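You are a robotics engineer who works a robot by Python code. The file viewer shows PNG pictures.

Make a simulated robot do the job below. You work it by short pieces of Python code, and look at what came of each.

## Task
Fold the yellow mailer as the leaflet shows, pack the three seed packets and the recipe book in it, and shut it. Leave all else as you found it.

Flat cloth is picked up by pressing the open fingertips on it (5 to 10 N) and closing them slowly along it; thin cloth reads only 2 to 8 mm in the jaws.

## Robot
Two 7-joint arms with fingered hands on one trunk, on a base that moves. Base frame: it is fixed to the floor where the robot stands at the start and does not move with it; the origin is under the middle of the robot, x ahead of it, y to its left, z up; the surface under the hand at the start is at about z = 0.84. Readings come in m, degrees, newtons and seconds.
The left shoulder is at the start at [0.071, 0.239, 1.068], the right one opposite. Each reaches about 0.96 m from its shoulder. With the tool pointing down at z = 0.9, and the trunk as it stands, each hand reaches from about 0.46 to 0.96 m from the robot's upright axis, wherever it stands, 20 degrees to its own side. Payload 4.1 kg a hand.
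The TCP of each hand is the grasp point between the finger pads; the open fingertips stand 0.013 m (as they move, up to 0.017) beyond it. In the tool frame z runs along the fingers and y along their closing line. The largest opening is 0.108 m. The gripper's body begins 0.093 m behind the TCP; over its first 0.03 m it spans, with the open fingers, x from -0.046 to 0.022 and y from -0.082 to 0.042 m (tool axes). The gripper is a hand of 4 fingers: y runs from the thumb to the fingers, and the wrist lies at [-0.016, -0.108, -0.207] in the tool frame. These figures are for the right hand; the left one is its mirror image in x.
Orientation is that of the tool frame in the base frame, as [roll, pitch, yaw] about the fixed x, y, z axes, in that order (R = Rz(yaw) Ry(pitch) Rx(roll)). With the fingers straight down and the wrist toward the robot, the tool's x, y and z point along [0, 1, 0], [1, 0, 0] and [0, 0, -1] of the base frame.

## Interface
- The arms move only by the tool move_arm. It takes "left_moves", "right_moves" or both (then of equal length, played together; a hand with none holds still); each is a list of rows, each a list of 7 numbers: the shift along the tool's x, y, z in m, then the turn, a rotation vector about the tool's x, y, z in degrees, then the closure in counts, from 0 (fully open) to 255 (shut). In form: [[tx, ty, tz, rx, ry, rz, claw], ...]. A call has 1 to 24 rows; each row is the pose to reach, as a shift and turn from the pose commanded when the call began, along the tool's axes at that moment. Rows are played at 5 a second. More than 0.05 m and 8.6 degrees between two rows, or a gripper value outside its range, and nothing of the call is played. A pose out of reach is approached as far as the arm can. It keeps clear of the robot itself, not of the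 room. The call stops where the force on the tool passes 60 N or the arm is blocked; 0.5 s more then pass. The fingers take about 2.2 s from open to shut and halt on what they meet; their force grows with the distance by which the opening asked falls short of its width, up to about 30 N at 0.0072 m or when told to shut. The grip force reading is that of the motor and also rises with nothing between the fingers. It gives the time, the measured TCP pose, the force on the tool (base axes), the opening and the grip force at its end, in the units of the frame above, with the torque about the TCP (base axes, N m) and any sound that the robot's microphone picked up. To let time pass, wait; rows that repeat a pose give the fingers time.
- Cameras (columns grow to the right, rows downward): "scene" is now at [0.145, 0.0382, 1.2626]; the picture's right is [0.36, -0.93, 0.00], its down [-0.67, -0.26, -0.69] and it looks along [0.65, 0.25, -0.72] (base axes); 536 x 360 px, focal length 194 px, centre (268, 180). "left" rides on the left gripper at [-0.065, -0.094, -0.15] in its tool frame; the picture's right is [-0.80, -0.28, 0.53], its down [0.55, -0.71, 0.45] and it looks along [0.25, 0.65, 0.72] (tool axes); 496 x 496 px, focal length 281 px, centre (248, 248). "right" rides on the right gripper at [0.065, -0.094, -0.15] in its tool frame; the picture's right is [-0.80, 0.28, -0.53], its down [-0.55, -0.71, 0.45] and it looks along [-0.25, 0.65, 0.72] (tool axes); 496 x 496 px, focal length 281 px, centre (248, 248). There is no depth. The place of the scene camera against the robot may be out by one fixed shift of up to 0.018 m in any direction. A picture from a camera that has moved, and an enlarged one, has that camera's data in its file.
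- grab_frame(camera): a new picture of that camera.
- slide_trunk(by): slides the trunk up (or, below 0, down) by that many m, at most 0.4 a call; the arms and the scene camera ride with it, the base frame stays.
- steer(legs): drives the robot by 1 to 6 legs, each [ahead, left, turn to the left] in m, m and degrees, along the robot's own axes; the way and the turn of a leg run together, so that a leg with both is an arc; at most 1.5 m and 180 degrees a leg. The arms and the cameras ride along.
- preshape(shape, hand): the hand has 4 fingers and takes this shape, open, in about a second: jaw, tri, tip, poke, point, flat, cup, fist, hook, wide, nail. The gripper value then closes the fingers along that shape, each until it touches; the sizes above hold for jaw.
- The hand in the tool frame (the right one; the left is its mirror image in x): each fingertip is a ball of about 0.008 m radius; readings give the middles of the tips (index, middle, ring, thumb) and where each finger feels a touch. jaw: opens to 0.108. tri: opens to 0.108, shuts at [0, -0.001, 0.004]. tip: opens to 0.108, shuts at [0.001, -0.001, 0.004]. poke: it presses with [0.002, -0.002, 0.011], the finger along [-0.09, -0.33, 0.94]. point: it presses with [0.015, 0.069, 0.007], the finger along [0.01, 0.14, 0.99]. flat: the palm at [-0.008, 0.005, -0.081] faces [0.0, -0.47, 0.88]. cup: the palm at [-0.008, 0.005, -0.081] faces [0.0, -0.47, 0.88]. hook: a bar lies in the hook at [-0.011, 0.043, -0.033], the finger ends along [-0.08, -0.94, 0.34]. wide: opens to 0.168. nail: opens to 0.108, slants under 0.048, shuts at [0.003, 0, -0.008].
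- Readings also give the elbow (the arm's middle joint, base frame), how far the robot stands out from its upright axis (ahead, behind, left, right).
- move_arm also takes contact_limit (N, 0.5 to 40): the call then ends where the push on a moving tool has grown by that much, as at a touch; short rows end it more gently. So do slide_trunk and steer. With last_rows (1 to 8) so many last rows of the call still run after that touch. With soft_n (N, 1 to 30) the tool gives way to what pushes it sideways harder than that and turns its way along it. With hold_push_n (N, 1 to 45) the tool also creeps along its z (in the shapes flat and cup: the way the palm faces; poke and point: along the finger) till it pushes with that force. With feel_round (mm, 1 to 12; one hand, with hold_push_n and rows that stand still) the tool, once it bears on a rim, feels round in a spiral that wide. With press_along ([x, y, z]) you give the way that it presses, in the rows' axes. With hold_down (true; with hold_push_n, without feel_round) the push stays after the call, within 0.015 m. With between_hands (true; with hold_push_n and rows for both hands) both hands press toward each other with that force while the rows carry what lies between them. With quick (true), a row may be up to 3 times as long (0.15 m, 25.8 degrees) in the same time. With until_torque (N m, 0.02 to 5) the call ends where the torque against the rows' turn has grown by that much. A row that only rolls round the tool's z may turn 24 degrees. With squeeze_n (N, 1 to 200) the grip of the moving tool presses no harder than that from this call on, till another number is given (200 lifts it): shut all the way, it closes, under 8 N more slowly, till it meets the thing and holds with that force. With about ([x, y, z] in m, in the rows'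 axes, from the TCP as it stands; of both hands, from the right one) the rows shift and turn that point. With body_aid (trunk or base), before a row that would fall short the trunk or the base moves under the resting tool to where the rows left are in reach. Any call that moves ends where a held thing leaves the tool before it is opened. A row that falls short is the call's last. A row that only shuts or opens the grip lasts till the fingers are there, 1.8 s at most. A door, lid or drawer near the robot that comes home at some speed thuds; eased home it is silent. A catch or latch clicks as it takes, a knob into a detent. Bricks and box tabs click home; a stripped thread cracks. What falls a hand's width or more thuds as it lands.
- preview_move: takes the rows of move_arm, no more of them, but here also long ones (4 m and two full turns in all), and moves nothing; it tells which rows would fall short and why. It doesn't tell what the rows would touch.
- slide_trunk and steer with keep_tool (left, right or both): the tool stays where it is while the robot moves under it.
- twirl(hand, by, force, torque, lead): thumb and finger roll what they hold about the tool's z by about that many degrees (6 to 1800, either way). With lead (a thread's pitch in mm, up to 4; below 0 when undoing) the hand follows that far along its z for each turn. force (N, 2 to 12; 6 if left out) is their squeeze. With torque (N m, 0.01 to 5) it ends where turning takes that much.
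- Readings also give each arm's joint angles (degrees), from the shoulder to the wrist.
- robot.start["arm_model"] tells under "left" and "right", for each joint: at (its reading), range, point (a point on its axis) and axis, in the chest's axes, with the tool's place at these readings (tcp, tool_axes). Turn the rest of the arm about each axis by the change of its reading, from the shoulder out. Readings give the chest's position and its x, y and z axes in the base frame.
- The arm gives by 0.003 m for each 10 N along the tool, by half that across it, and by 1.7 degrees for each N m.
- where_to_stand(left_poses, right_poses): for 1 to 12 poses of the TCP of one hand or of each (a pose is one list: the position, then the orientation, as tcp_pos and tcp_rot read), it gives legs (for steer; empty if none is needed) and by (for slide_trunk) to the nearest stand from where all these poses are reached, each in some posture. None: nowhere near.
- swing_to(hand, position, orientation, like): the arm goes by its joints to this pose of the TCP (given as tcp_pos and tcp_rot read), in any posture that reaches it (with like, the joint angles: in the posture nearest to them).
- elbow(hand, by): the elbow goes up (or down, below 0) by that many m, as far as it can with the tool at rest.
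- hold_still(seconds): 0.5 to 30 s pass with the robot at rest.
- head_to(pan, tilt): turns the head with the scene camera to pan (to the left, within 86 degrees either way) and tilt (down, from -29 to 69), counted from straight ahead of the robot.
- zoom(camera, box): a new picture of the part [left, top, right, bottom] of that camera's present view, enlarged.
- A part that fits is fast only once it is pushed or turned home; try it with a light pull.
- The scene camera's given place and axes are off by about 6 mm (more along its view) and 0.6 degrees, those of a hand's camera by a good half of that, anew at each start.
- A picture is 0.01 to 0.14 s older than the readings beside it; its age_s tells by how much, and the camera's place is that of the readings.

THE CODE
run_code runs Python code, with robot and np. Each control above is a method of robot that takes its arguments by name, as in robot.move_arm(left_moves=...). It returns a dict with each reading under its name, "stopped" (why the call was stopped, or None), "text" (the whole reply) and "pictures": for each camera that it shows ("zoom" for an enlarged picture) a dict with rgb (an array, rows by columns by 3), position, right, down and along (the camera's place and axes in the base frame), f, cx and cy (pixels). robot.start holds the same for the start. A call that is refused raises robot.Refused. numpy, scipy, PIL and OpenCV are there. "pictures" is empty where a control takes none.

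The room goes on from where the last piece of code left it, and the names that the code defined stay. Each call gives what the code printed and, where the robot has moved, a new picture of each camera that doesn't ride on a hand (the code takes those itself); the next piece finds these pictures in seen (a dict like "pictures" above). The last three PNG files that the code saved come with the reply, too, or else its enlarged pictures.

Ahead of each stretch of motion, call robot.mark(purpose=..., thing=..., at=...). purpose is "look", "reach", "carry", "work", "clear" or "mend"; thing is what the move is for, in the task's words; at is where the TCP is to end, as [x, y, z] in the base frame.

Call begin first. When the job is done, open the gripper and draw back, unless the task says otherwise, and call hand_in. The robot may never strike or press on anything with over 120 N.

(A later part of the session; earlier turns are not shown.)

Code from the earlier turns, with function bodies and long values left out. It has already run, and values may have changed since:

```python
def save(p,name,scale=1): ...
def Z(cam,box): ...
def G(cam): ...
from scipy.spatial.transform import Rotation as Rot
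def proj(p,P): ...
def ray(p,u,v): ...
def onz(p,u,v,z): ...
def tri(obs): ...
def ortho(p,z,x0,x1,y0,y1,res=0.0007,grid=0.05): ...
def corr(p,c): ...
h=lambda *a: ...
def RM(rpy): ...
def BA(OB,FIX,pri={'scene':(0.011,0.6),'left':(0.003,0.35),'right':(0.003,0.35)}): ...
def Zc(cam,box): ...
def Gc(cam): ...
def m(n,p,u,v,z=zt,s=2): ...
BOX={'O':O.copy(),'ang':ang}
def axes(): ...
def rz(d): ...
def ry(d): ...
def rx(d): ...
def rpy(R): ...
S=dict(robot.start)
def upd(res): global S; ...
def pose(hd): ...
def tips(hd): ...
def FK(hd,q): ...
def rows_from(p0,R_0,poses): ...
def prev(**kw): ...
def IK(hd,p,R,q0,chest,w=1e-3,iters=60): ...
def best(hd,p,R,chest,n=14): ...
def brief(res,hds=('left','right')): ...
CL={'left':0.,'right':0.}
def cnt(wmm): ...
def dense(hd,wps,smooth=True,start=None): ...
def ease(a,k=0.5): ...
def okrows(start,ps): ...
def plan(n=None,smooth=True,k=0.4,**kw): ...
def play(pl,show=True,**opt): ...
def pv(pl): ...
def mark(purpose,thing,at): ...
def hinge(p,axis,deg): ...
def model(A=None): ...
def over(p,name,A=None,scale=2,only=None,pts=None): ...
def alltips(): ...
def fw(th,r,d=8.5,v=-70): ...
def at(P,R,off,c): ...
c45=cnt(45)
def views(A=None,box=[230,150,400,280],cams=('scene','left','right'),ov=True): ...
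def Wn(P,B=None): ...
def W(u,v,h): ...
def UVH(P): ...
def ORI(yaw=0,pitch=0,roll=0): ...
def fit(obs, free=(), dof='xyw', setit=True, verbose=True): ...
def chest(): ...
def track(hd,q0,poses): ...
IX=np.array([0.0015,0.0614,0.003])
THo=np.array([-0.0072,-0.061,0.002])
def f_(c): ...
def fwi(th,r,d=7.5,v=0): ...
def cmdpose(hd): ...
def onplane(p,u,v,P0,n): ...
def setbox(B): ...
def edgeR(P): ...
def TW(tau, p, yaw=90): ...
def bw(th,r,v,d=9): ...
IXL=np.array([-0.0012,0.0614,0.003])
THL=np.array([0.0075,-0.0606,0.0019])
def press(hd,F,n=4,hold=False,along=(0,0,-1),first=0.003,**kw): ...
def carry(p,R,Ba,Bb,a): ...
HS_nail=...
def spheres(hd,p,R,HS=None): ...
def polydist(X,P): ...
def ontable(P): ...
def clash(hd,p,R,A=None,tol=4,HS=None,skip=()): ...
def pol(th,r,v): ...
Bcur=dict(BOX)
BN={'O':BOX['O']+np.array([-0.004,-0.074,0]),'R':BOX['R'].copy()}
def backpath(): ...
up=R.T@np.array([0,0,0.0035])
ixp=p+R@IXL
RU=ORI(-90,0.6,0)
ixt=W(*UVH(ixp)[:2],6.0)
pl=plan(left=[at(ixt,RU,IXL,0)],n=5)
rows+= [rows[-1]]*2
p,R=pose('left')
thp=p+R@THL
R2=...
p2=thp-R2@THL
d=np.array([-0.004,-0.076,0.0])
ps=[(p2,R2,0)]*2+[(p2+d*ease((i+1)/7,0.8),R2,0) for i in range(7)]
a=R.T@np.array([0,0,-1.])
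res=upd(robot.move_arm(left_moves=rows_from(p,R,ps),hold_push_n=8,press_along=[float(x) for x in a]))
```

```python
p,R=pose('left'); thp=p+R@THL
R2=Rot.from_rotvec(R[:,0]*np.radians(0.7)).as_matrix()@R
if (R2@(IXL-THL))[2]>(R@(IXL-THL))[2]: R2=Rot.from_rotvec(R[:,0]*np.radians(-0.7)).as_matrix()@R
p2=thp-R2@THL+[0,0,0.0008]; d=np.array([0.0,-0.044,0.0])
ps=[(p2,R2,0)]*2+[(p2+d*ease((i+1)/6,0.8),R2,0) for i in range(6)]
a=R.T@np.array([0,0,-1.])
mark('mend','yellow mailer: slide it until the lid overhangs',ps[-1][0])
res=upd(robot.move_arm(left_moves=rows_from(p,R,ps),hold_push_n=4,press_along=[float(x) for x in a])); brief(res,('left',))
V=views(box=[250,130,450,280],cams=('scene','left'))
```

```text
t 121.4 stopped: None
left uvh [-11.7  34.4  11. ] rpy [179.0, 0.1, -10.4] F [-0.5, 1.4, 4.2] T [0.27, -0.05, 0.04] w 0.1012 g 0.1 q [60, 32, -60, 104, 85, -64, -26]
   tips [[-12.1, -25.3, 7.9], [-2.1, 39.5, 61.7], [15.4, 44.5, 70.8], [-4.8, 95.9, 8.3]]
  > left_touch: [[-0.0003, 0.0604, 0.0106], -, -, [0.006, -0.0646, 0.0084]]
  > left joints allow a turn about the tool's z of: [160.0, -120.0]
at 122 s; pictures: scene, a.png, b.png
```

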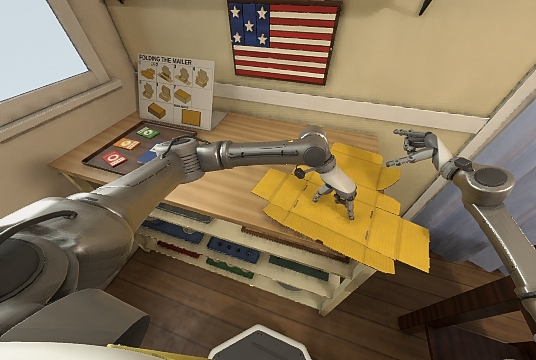

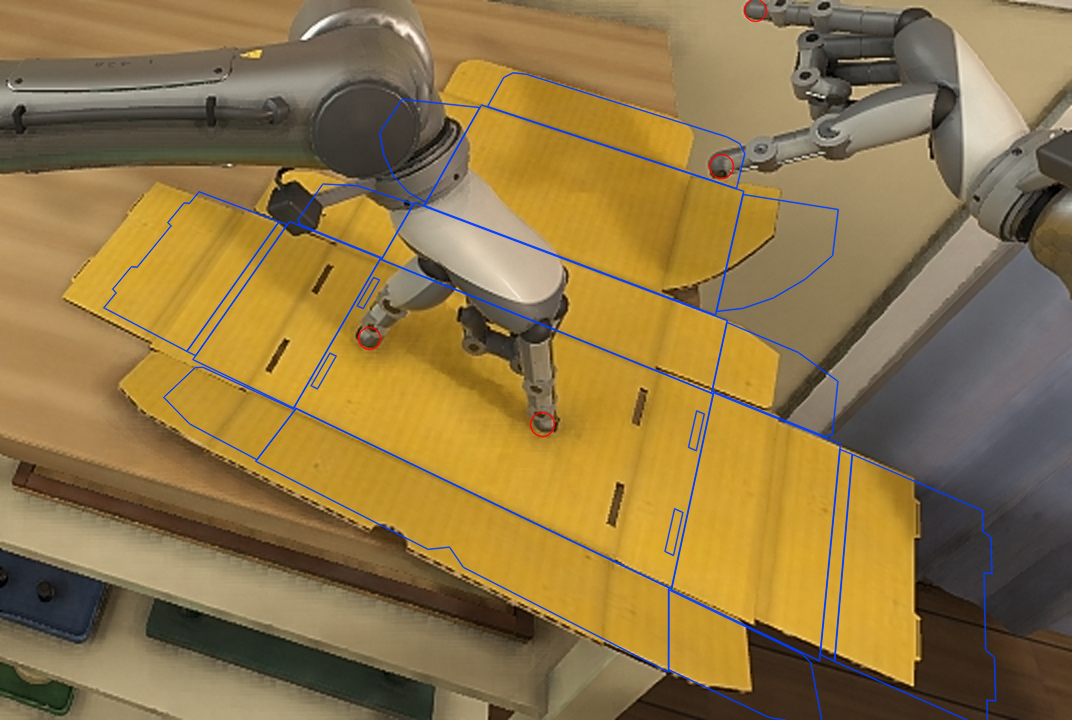

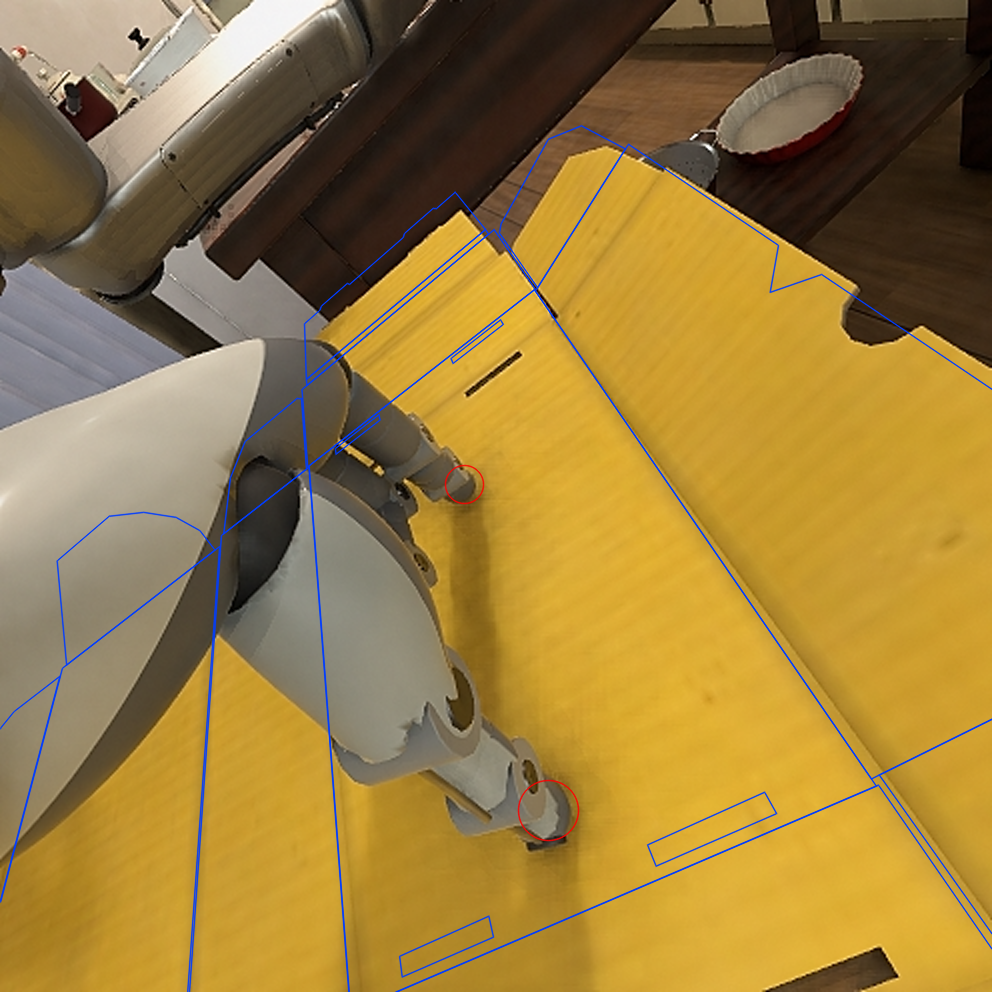

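```python
sc,lc=V['scene'],V['left']
s5=Zc('scene',[355,150,415,215]); save(s5,'a.png',2)
obs=[(sc,686,186,'lid',1),(sc,156,182,'iL',10),(sc,63,297,'iL',1),(sc,656,367,'base',1),(sc,779,354,'eBR',3),(sc,914,478,'iR',10),(sc,913,685,'iR',1),(sc,119,384,'eFL',3),(sc,775,236,'dR',4),(sc,781,189,'dR',5),(sc,326,265,'slotL1',2),(sc,271,372,'slotL0',0),(sc,641,388,'slotR1',1),(sc,615,526,'slotR0',3)]
fit(obs,free=('F','dR'),dof='xyw')
print([(u,round(edgeR(W(u,-109,0)),1)) for u in (138,215,255,280,300)])
print(UVH(alltips())); over(s5,'b.png')
```

```text
O [ 0.5677 -0.0525  0.8415] rpy [ 0.      0.     -9.2852] {'F': np.float64(22.8), 'dR': np.float64(28.4)} res [14.  0.  2.  3.  2.  1.  2.  2.  2.  2.  3.  0.  2.  1.]
[(138, np.float64(32.8)), (215, np.float64(17.5)), (255, np.float64(9.5)), (280, np.float64(4.6)), (300, np.float64(0.6))]
[[ -12.1065  -59.3533    7.9418]
 [  -2.0507   61.5991    8.3145]
 [ 275.3197  -88.6435  165.7561]
 [ 164.881  -102.1709  111.4665]]
at 122 s; pictures: a.png, b.png
```

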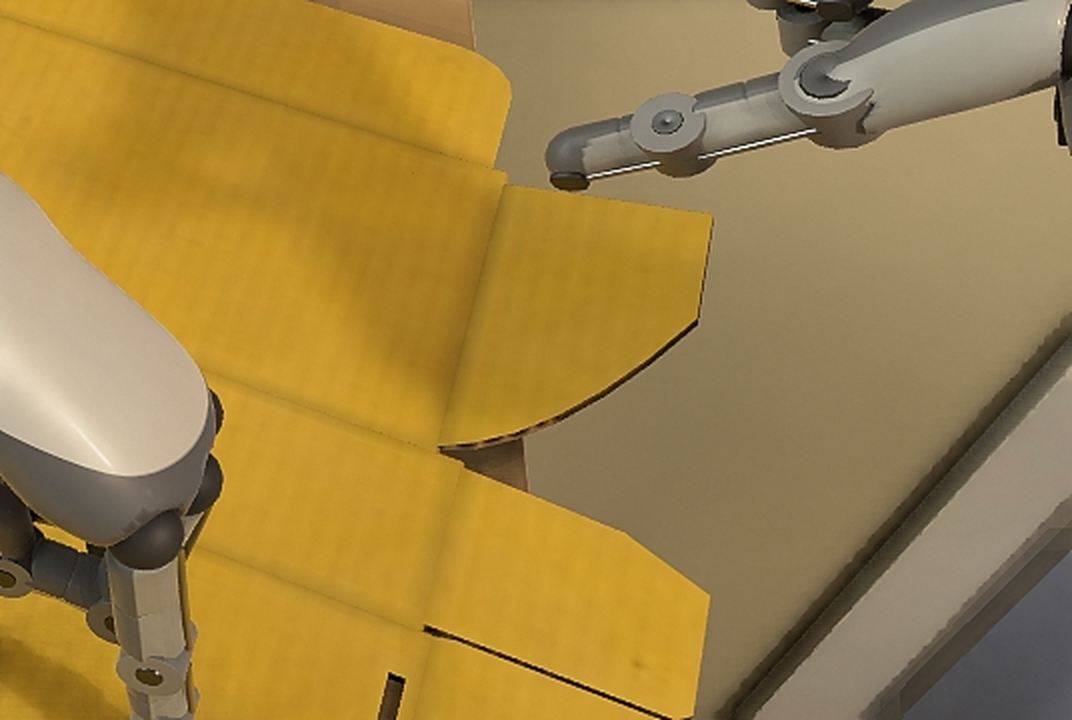

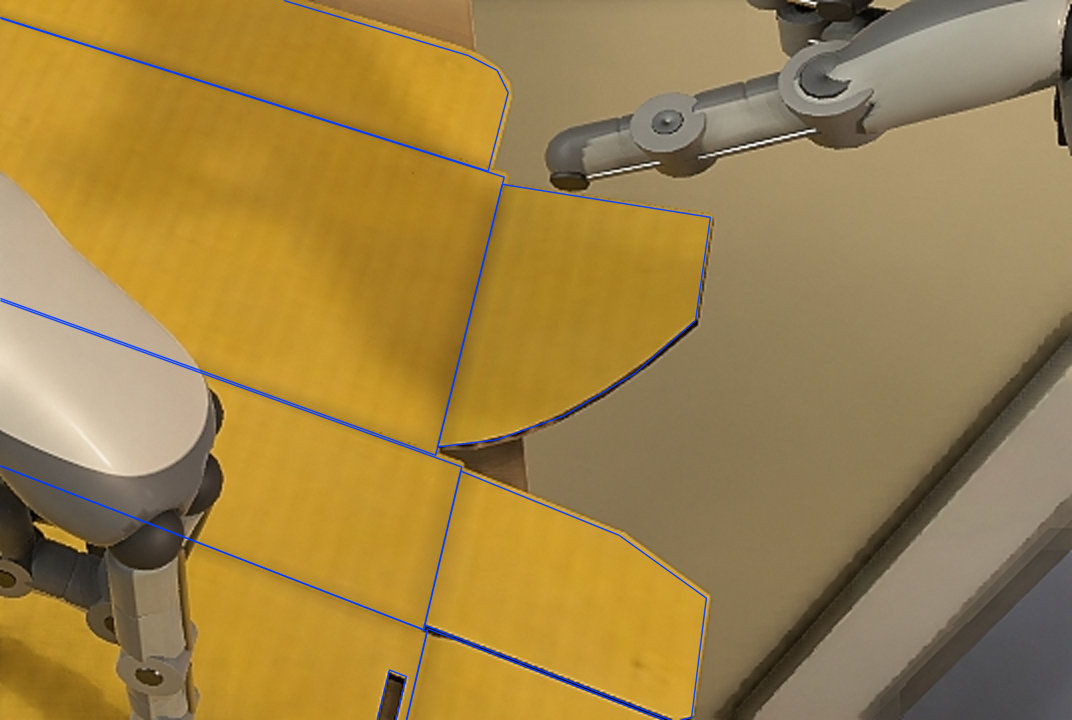

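```python
print([edgeR(onz(s5,u/2,v/2,0.839)) for u,v in [(472,30),(525,465)]])
HS_hook=[h for h in HS_nail if h[0] not in ('thtip','thIP','ixtip','ixDIP','ixPIP')]+[('thtip',(-1,-29,-8),7.5),('thIP',(-3,-52,-24),11),('ixtip',(0,30,-8),7),('ixDIP',(1,47,-18),9.5),('ixPIP',(3,57,-44),10)]
def frame(y,z):
    y=np.array(y,float); y/=np.linalg.norm(y); z=np.array(z,float); z-=y*(y@z); z/=np.linalg.norm(z)
    return BOX['R']@np.stack([np.cross(y,z),y,z],1)
b=np.radians(29); nF=np.array([0,np.sin(b),np.cos(b)]); inF=np.array([0,np.cos(b),-np.sin(b)])
g=np.radians(28); Rp=frame(nF,inF*np.cos(g)+np.array([1,0,0])*np.sin(g))
PIN=np.array([0.002,0,-0.008])
Pp=np.array([243,-109,-1])-inF*47
zP=BOX['R'].T@Rp[:,2]
wR=[at(W(205,-205,115),Rot.from_matrix([pose('right')[1],Rp]).mean(weights=[0.55,0.45]).as_matrix(),PIN,110),at(W(*(Pp-zP*55+nF*6)),Rp,PIN,c45),at(W(*(Pp-zP*25)),Rp,PIN,c45),at(W(*Pp),Rp,PIN,c45)]
Bcur=dict(BOX)
piv=W(-50,20,0); Q=rz(-6.5); BN={'O':piv+Q@(BOX['O']-piv),'R':Q@BOX['R']}
setbox(BN); RH=ORI(-90,2.5,38); hov=at(W(-28,50,30),RH,IXL,0); print(edgeR(W(255,-109,0)),BN['O'],clash('left',*at(W(-28,50,7),RH,IXL,0)[:2],{'B':138})); setbox(Bcur)
pL_,RL_=pose('left')
pl=plan(left=[(pL_+[0,0.012,0.028],RL_,0),hov],right=wR,k=0.3)
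for p,R,c in pl['right']:
    cl=clash('right',p,R,HS=HS_hook if c>120 else HS_nail)
    if cl: print(np.round(UVH(p)),cl)
pv(pl)
```

```text
[np.float64(4.303618065680581), np.float64(1.9772704705349198)]
-20.23378322625455 [ 0.5642 -0.0575  0.8415] ['thtip/L 0', 'thtip/TABLE 2', 'ixtip/base 0', 'ixtip/TABLE 1', 'palm2/lid -2', 'palm2/dL -2', 'palm4/dL -5', 'flange/dL 1']
rows 12
every row is in reach
left fingertips at the last pose, as now bent (base frame): [[0.551, 0.0, 0.87], [0.546, 0.071, 0.916], [0.555, 0.074, 0.933], [0.59, 0.116, 0.87]]
right fingertips at the last pose, as now bent (base frame): [[0.794, -0.203, 0.912], [0.766, -0.277, 0.881], [0.774, -0.293, 0.885], [0.791, -0.267, 0.807]]
at 122 s; pictures: scene
```

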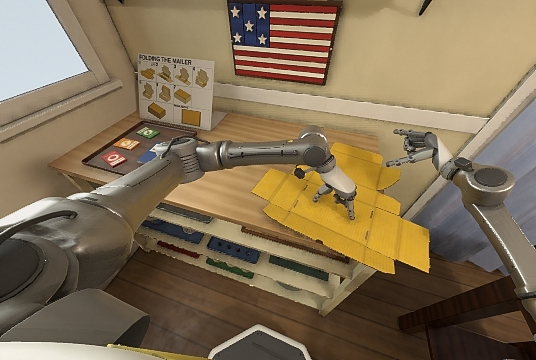

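```python
mark('reach','yellow mailer: right lid flap',pl['right'][-1][0])
res=play(pl)
V=views(box=[300,140,440,240],cams=('scene','right'))
```

```text
t 125.8 stopped: None
left uvh [-19.6 109.8  30.3] rpy [176.5, -38.1, -13.7] F [0.2, -0.4, -0.8] T [0.0, 0.01, 0.03] w 0.0997 g 0.0 q [41, 52, -55, 128, 54, -44, -40]
   tips [[-25.6, 49.0, 30.1], [-42.7, 118.9, 75.9], [-34.0, 123.6, 93.7], [-5.8, 169.6, 30.2]]
right uvh [ 247.1 -144.    17.7] rpy [116.0, 12.9, 146.0] F [-0.5, -1.1, 0.4] T [0.03, 0.0, -0.02] w 0.0469 g 0.1 q [40, 22, -1, 31, -50, 73, 55]
   tips [[243.8, -134.6, 47.5], [232.4, -190.2, 38.3], [243.8, -204.6, 42.1], [244.8, -166.3, -5.2]]
  > left joints allow a turn about the tool's z of: [240.0, -90.0]
  > right joints allow a turn about the tool's z of: [70.0, -20.0]
at 126 s; pictures: scene, a.png, b.png
```

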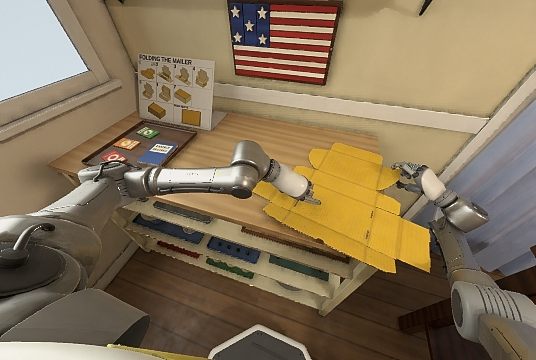

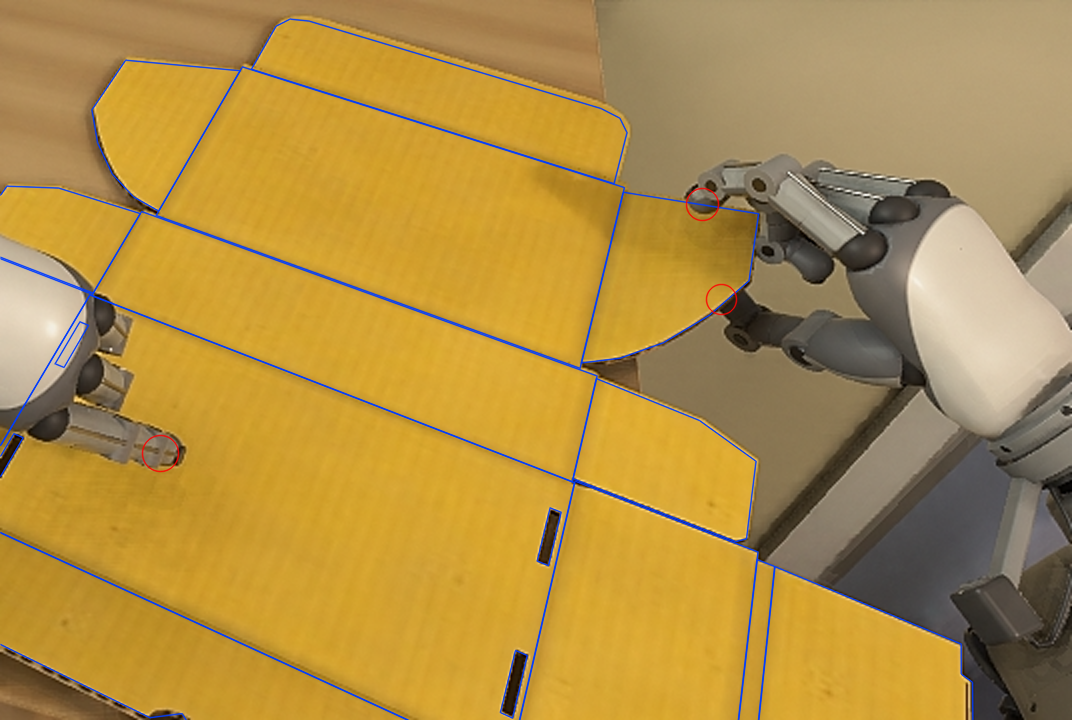

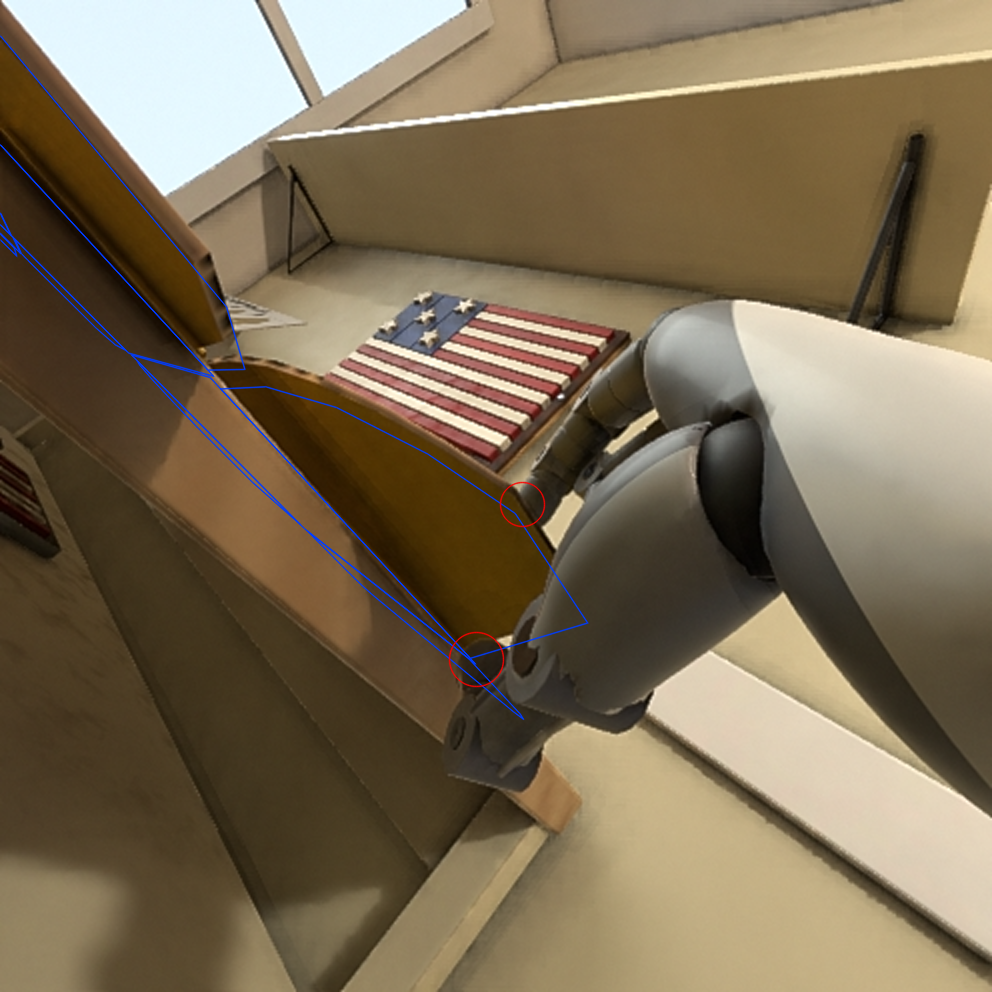

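```python
p,R=pose('right')
mark('mend','yellow mailer: pinch the lid flap and pull it over the edge',p)
res=upd(robot.move_arm(right_moves=[[0,0,0,0,0,0,255]],squeeze_n=10)); CL['right']=255; brief(res,('right',)); print(S['right_fingertips'])
if S['right_grasp_force']>2:
    Q=rz(-8); BN={'O':piv+Q@(BOX['O']-piv),'R':Q@BOX['R']}
    pe=piv+Q@(p-piv); pe[2]=p[2]
    mark('mend','yellow mailer: pull the lid over the edge',pe)
    res=play(plan(right=[(pe,Q@R,255)],n=5,k=0.8)); setbox(BN)
V=views(box=[250,130,450,280],cams=('scene',))
```

```text
t 129.0 stopped: None
right uvh [ 247.2 -144.1   17.8] rpy [116.0, 13.0, 145.8] F [0.3, -0.4, 0.2] T [0.01, 0.01, 0.04] w 0.0 g 9.7 q [40, 22, -1, 31, -50, 73, 55]
   tips [[240.2, -145.0, 26.4], [228.8, -192.9, 40.7], [240.2, -209.3, 45.3], [240.3, -153.4, 15.3]]
  > left_mean force: [-0.02, -0.18, 0.02]
  > right_mean force: [-0.13, -0.06, 0.05]
  > right_touch: [[0.0041, 0.0023, -0.0084], -, -, [0.0021, -0.001, -0.0078]]
  > right joints allow a turn about the tool's z of: [70.0, -20.0]
[[0.004, 0.0071, -0.0076], [-0.0089, -0.0035, -0.0561], [-0.0267, -0.0074, -0.0655], [0.0029, -0.0067, -0.0093]]
t 130.6 stopped: None
right uvh [ 220.8 -184.4   17.2] rpy [116.1, 12.8, 138.3] F [0.8, -0.8, 0.7] T [0.05, 0.01, 0.0] w 0.0 g 10.4 q [28, 22, 4, 50, -53, 63, 61]
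   tips [[213.7, -184.3, 25.8], [192.5, -234.6, 43.1], [203.1, -250.2, 48.9], [212.7, -192.7, 14.7]]
  > right_touch: [[0.0045, 0.0015, -0.008], -, -, [0.0002, -0.0009, -0.0085]]
  > right joints allow a turn about the tool's z of: [230.0, -240.0]
at 131 s; pictures: scene, a.png
```

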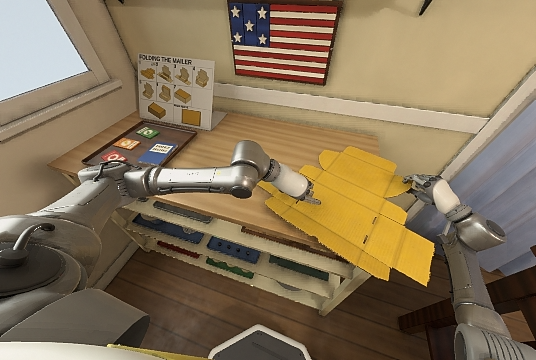

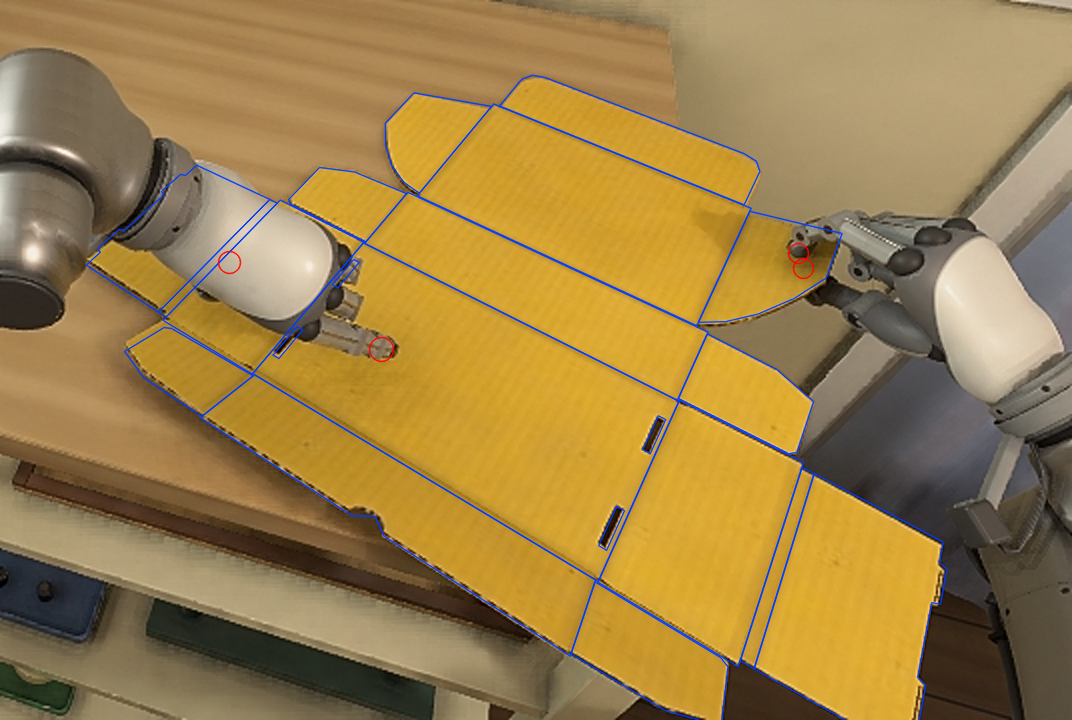

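```python
print(BOX['O'],np.degrees(BOX['ang']),[round(edgeR(W(u,-109,0))) for u in (138,215,255)])
RH=ORI(-90,2.0,38)
pl=plan(left=[at(W(-28,50,11),RH,IXL,0)],n=3)
mark('work','yellow mailer: hold the floor down',pl['left'][-1][0])
p,R=pose('left'); a=R.T@np.array([0,0,-1.]); rows=rows_from(p,R,pl['left']); 
res=play(pl,show=False)
res=press('left',30,n=7,hold=True,first=0.003)
R1=TW(64,80,72)
pR,RR=pose('right')
Rm=Rot.from_matrix([RR,R1]).mean().as_matrix()
wps=[(pR,RR,190),(pR-RR[:,2]*0.012,RR,110),(pR-RR[:,2]*0.035,RR,40),at(W(240,-205,-28),Rm,THo,0),at(W(248,-180,-22),R1,THo,0),at(W(250,-140,-20),R1,THo,0),at(W(250,-99,-17),R1,THo,0)]
pl=plan(right=wps,n=16,k=0.2)
for p,R,c in pl['right']:
    cl=clash('right',p,R,HS=HS_hook if c>120 else HS_nail)
    if cl: print(np.round(UVH(p)),round(c),cl)
arc=[at(W(250,-98,-4),R1,THo,0),at(pol(8,171,-97),R1,THo,0),at(pol(18,169,-96),TW(63,80,72),THo,0),at(pol(29,164,-96),TW(61,79,73),THo,0),at(pol(39,153,-96),TW(58,78,77),THo,0),at(pol(48,136,-96),TW(54,76,82),THo,0),
 at(pol(56,114,-96),TW(50,74,87),THo,0),at(pol(63,92,-95),TW(47,73,90),THo,0),at(pol(69,72,-93),TW(44,72,92),THo,0)]+[at(bw(th,62,-88,10),TW(42,71,94),THo,0) for th in (87,98,109,119,128,134)]
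print(len(pl['right'])); print(prev(right=pl['right'][1::2]+arc))
for (p,R,c),th in zip(arc[8:],(76,87,98,109,119,128,134)): print(th,clash('right',p,R,{'B':th}))
```

```text
[ 0.5633 -0.0586  0.8415] -17.285171575516383 [12, -13, -27]
t 133.8 stopped: None
left uvh [-28.1 108.3   5.3] rpy [178.0, -39.3, -16.1] F [-2.5, 0.1, 30.4] T [0.32, -0.3, 0.2] w 0.1018 g 0.1 q [40, 50, -57, 126, 53, -42, -43]
   tips [[-24.0, 47.3, 5.5], [-52.9, 113.8, 50.5], [-45.2, 119.1, 68.6], [-20.5, 171.1, 8.3]]
  > left_mean force: [-2.33, -0.54, 25.5]
  > left_still pressing with: 30
  > left_touch: [[-0.0007, 0.0641, 0.0067], -, -, [0.004, -0.0711, 0.0077]]
  > right_mean force: [2.37, -0.5, 0.54]
  > right_touch: [[0.0043, 0.0022, -0.0071], -, -, [0.0023, -0.0012, -0.0088]]
  > left joints allow a turn about the tool's z of: [240.0, -90.0]
[ 300. -111.   16.] 0 ['thbase/dR 1']
16
every row is in reach
right fingertips at the last pose, as now bent (base frame): [[0.617, -0.154, 0.949], [0.607, -0.21, 0.952], [0.616, -0.224, 0.942], [0.609, -0.156, 0.938]]
76 ['thtip/B 1', 'thtip/lid 1', 'thIP/B 3', 'thIP/lid 0', 'thIP/dR 0']
87 ['thtip/B 2', 'thIP/B 3', 'thIP/lid 3']
98 ['thtip/B 2']
109 ['thtip/B 2']
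119 ['thtip/B 1']
128 ['thtip/B 1']
134 ['thtip/B 1']
at 134 s; pictures: scene
```

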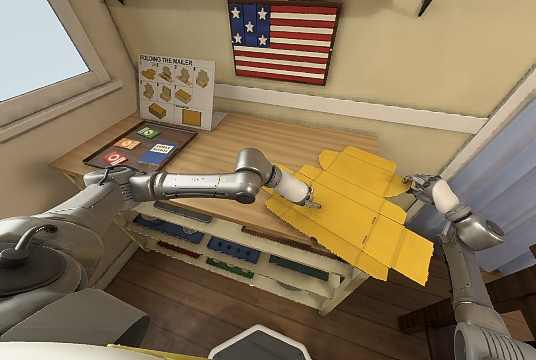

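```python
pR,RR=pose('right')
first=[(pR,RR,205)]+[(pR-RR[:,2]*d_,RR,0) for d_ in (0.006,0.016,0.028,0.038)]
f,_=dense('right',[at(W(240,-208,-28),Rm,THo,0),at(W(248,-182,-22),R1,THo,0),at(W(250,-140,-20),R1,THo,0),at(W(251,-100,-17),R1,THo,0)],start=(first[-1][0],RR))
n=11
while True:
    rest=[(*f(ease((i+1)/n,0.25))[:2],0) for i in range(n)]
    if okrows((first[-1][0],RR),rest): break
    n+=1
pl={'right':first+rest}; print(len(pl['right']))
mark('reach','yellow mailer: under the lid',rest[-1][0])
res=play(pl)
V=views(box=[300,140,440,240],cams=('scene','right'))
```

```text
18
t 139.8 stopped: None
right uvh [ 302.  -111.5   15. ] rpy [111.0, -62.2, 125.7] F [-0.3, 0.1, -0.4] T [0.02, -0.03, 0.01] w 0.105 g 0.0 q [29, 14, 2, 51, -43, 30, 119]
   tips [[356.2, -121.2, 42.0], [286.3, -160.2, 13.9], [287.8, -173.8, -1.1], [251.4, -98.7, -18.4]]
  > left_still pressing with: 30
  > left_touch: [[-0.0042, 0.0682, 0.0087], -, -, [0.0035, -0.0702, 0.0077]]
  > right joints allow a turn about the tool's z of: [90.0, -30.0]
at 141 s; pictures: scene, a.png, b.png
```

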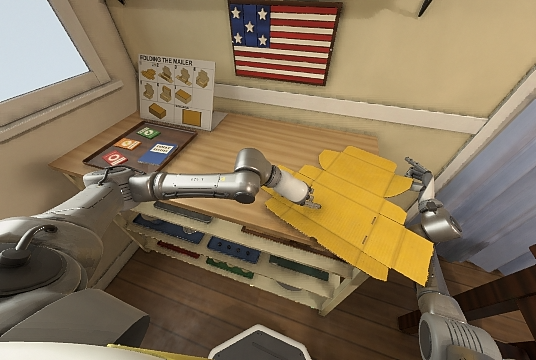

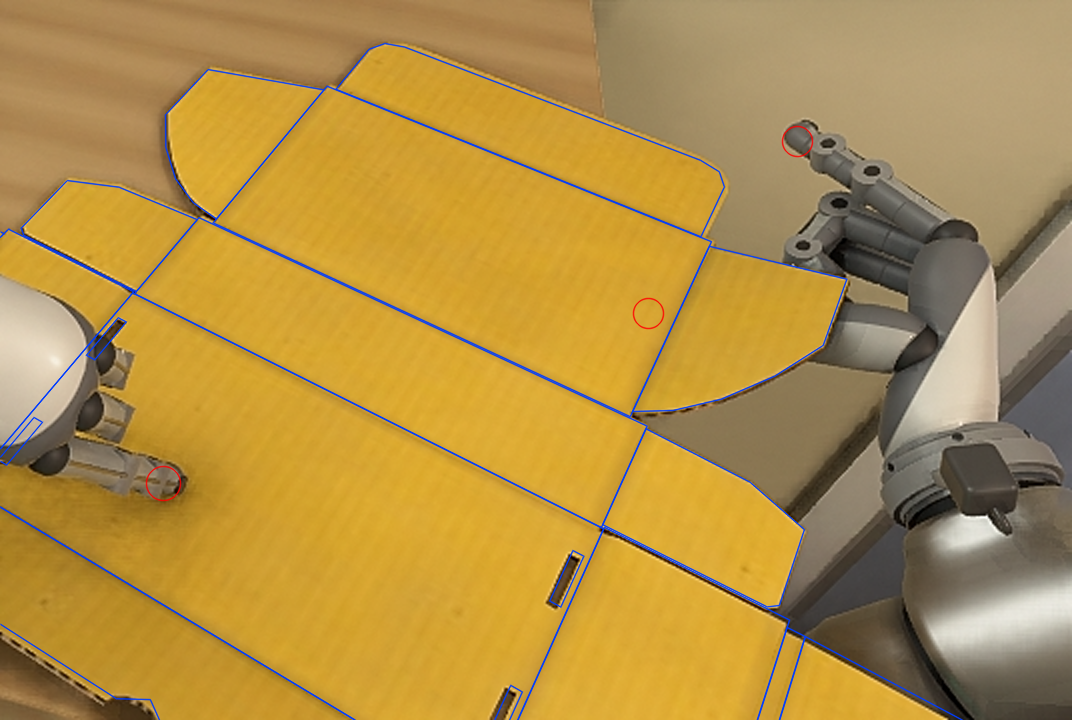

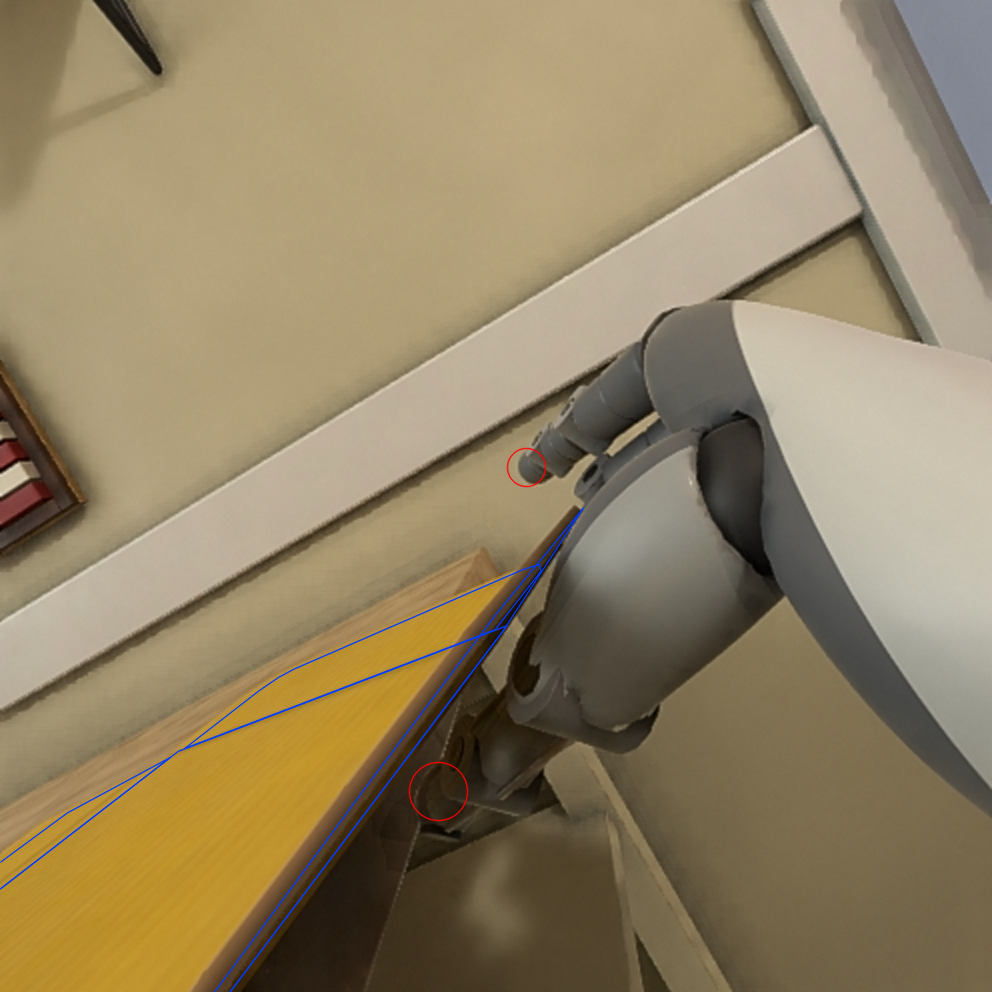

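```python
R1=pose('right')[1]
arc=[at(W(251,-98,-6),R1,THo,0),at(pol(3,173,-96),R1,THo,0),at(pol(9,172,-90),R1,THo,0),at(pol(18,169,-90),TW(63,80,71),THo,0),at(pol(29,164,-90),TW(61,79,71),THo,0),at(pol(39,153,-90),TW(58,78,75),THo,0),at(pol(48,136,-90),TW(54,76,81),THo,0),
 at(pol(56,114,-90),TW(50,74,86),THo,0),at(pol(63,92,-90),TW(47,73,90),THo,0),at(pol(69,72,-89),TW(44,72,92),THo,0),at(bw(85,62,-88,10),TW(42,71,94),THo,0)]
print(okrows(pose('right'),arc),[np.round(UVH(p+R@IX)) for p,R,c in arc[3:6]])
mark('work','yellow mailer: raise the back wall and lid',arc[-1][0])
res=play({'right':arc}); brief(res,('left',))
V=views({'B':85},box=[250,100,450,260])
```

```text
True [array([ 342., -113.,  114.]), array([ 323., -110.,  145.]), array([ 297., -100.,  167.])]
t 143.3 stopped: None
right uvh [128.3 -71.8 109.7] rpy [115.3, -39.1, 150.3] F [4.2, -0.2, 0.1] T [-0.06, -0.08, 0.13] w 0.1004 g 0.1 q [19, 29, -11, 82, -51, 41, 128]
   tips [[167.0, -50.7, 152.2], [135.8, -121.8, 118.0], [148.4, -134.6, 108.6], [97.3, -85.9, 66.2]]
  > left_still pressing with: 30
  > left_touch: [[-0.0036, 0.0681, 0.0078], -, -, [0.0037, -0.0693, 0.0081]]
  > right_touch: [-, -, -, [0.0029, -0.0591, -0.0215]]
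  > right joints allow a turn about the tool's z of: [110.0, -310.0]
t 143.3 stopped: None
left uvh [-28.4 109.1   7.5] rpy [177.1, -39.2, -15.7] F [0.4, -0.1, 30.7] T [-0.11, -0.16, 0.07] w 0.0978 g 0.1 q [40, 51, -57, 126, 54, -42, -44]
   tips [[-27.1, 47.0, 7.2], [-53.2, 115.2, 52.7], [-45.4, 120.6, 70.6], [-20.6, 171.9, 9.8]]
  > left_still pressing with: 30
  > left_touch: [[-0.0036, 0.0681, 0.0078], -, -, [0.0037, -0.0693, 0.0081]]
  > right_touch: [-, -, -, [0.0029, -0.0591, -0.0215]]
  > right joints allow a turn about the tool's z of: [110.0, -310.0]
at 145 s; pictures: scene, a.png, b.png, c.png
```

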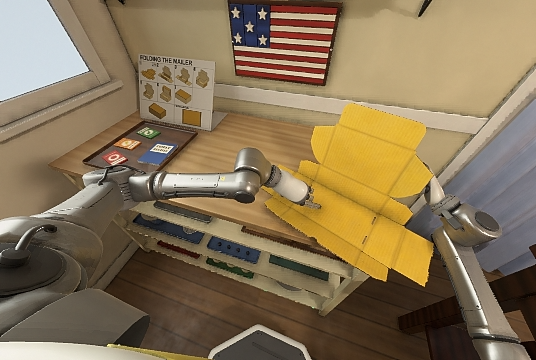

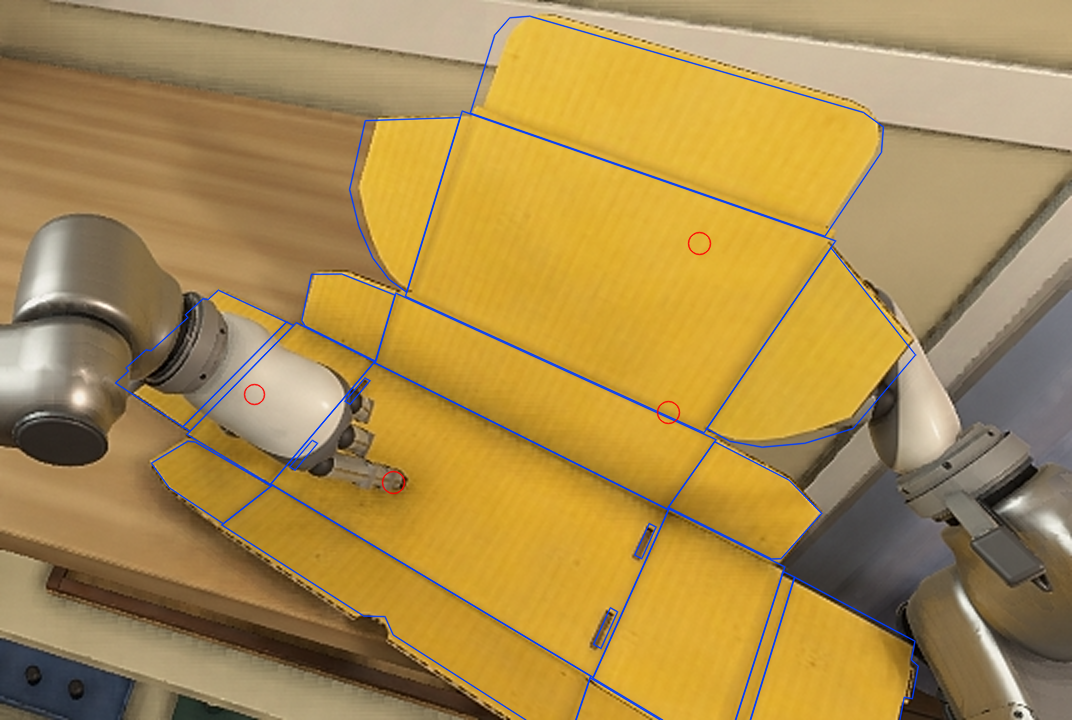

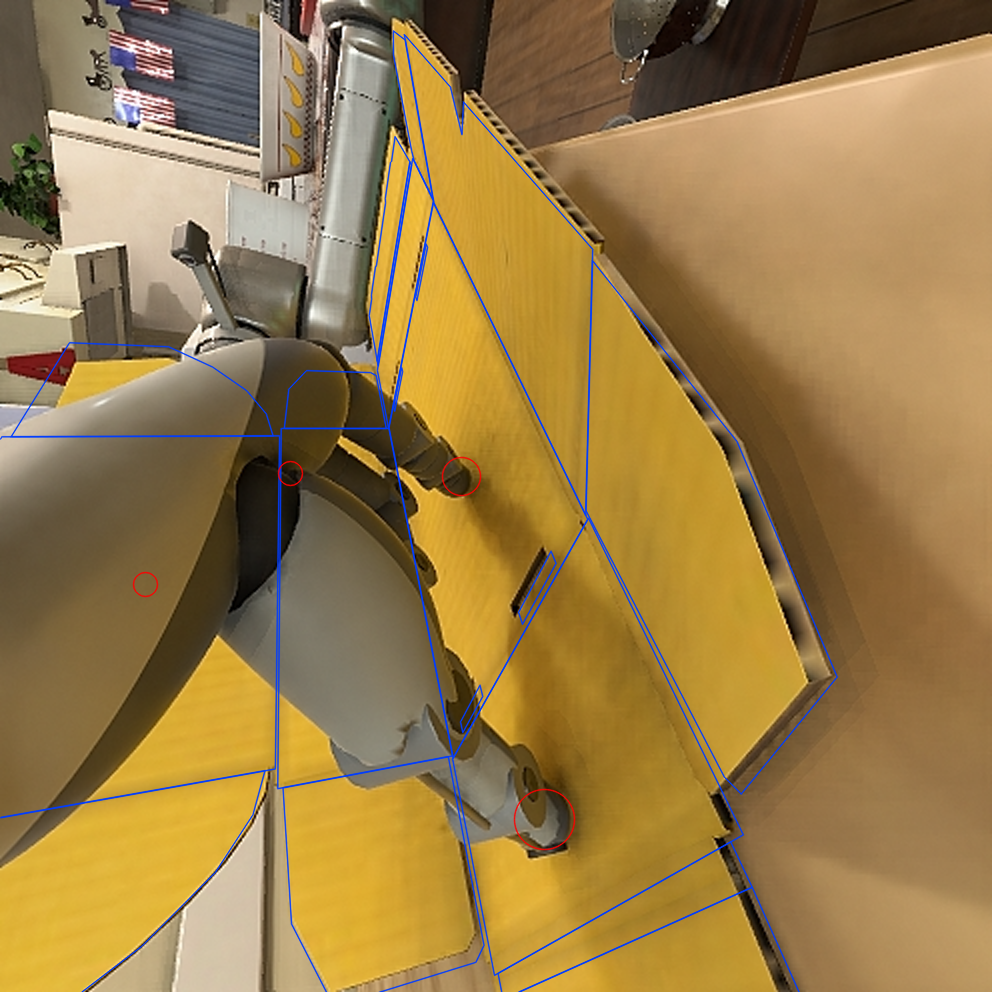

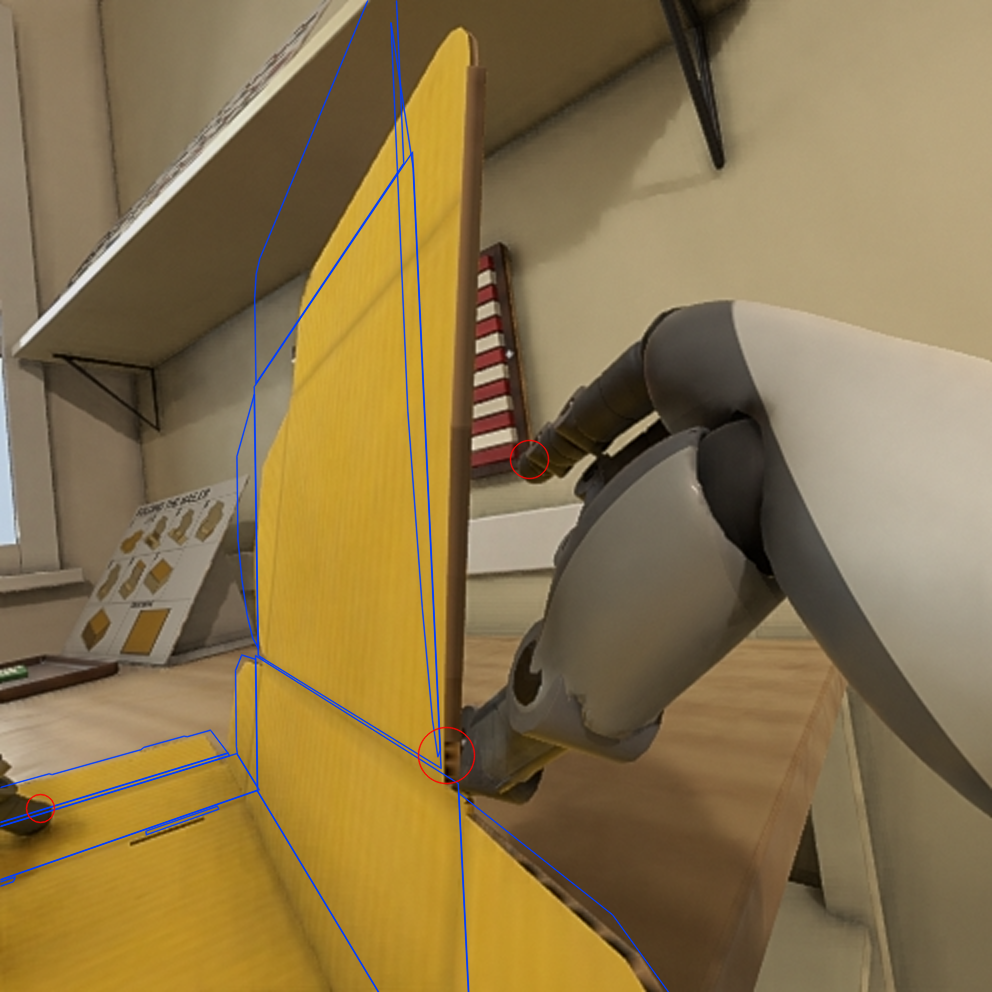

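```python
Rb=TW(42,70,96)
arc=[at(bw(th,59,-86,10.5),Rb,THo,0) for th in (95,106,116,124)]
mark('work','yellow mailer: break the back crease',at(bw(138,59,-86,10.5),Rb,THo,0)[0])
res=play({'right':arc})
arc=[at(bw(th,59,-86,10.5),Rb,THo,0) for th in (129,134,138,142)]
res=play({'right':arc},contact_limit=5); brief(res,('left',))
V=views({'B':138},box=[250,130,450,290])
```

```text
t 146.0 stopped: None
right uvh [ 88.3 -67.4 101.7] rpy [115.9, -39.2, 151.7] F [2.4, -2.2, 1.6] T [-0.06, -0.03, 0.09] w 0.0999 g 0.1 q [15, 29, -12, 88, -53, 40, 130]
   tips [[126.5, -44.8, 143.9], [97.4, -117.1, 110.4], [110.3, -129.6, 101.0], [57.6, -82.8, 58.4]]
  > left_still pressing with: 30
  > left_touch: [[-0.004, 0.0669, 0.008], -, -, [0.0035, -0.07, 0.0079]]
  > right_touch: [-, -, -, [-0.0028, -0.0619, 0.0026]]
  > right joints allow a turn about the tool's z of: [210.0, -320.0]
t 147.4 stopped: None
right uvh [ 71.9 -65.8  91.7] rpy [116.2, -38.9, 151.7] F [1.9, -1.2, 3.6] T [-0.05, -0.01, 0.04] w 0.0991 g 0.0 q [13, 29, -12, 90, -53, 40, 129]
   tips [[109.8, -42.8, 134.0], [81.1, -115.4, 100.7], [94.1, -127.9, 91.4], [42.8, -80.8, 50.3]]
  > left_still pressing with: 30
  > left_touch: [[-0.0039, 0.0674, 0.0073], -, -, [0.0046, -0.07, 0.0082]]
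  > right_touch: [-, -, -, [-0.0038, -0.0584, 0.0107]]
  > right joints allow a turn about the tool's z of: [210.0, -320.0]
t 147.4 stopped: None
left uvh [-28.5 109.    7.5] rpy [177.1, -39.2, -15.7] F [-0.7, 0.5, 31.3] T [-0.08, -0.11, 0.12] w 0.0978 g 0.0 q [40, 51, -57, 125, 54, -42, -44]
   tips [[-27.2, 47.0, 7.2], [-53.3, 115.1, 52.7], [-45.5, 120.6, 70.6], [-20.7, 171.8, 9.8]]
  > left_still pressing with: 30
  > left_touch: [[-0.0039, 0.0674, 0.0073], -, -, [0.0046, -0.07, 0.0082]]
  > right_touch: [-, -, -, [-0.0038, -0.0584, 0.0107]]
  > right joints allow a turn about the tool's z of: [210.0, -320.0]
at 149 s; pictures: scene, a.png, b.png, c.png
```

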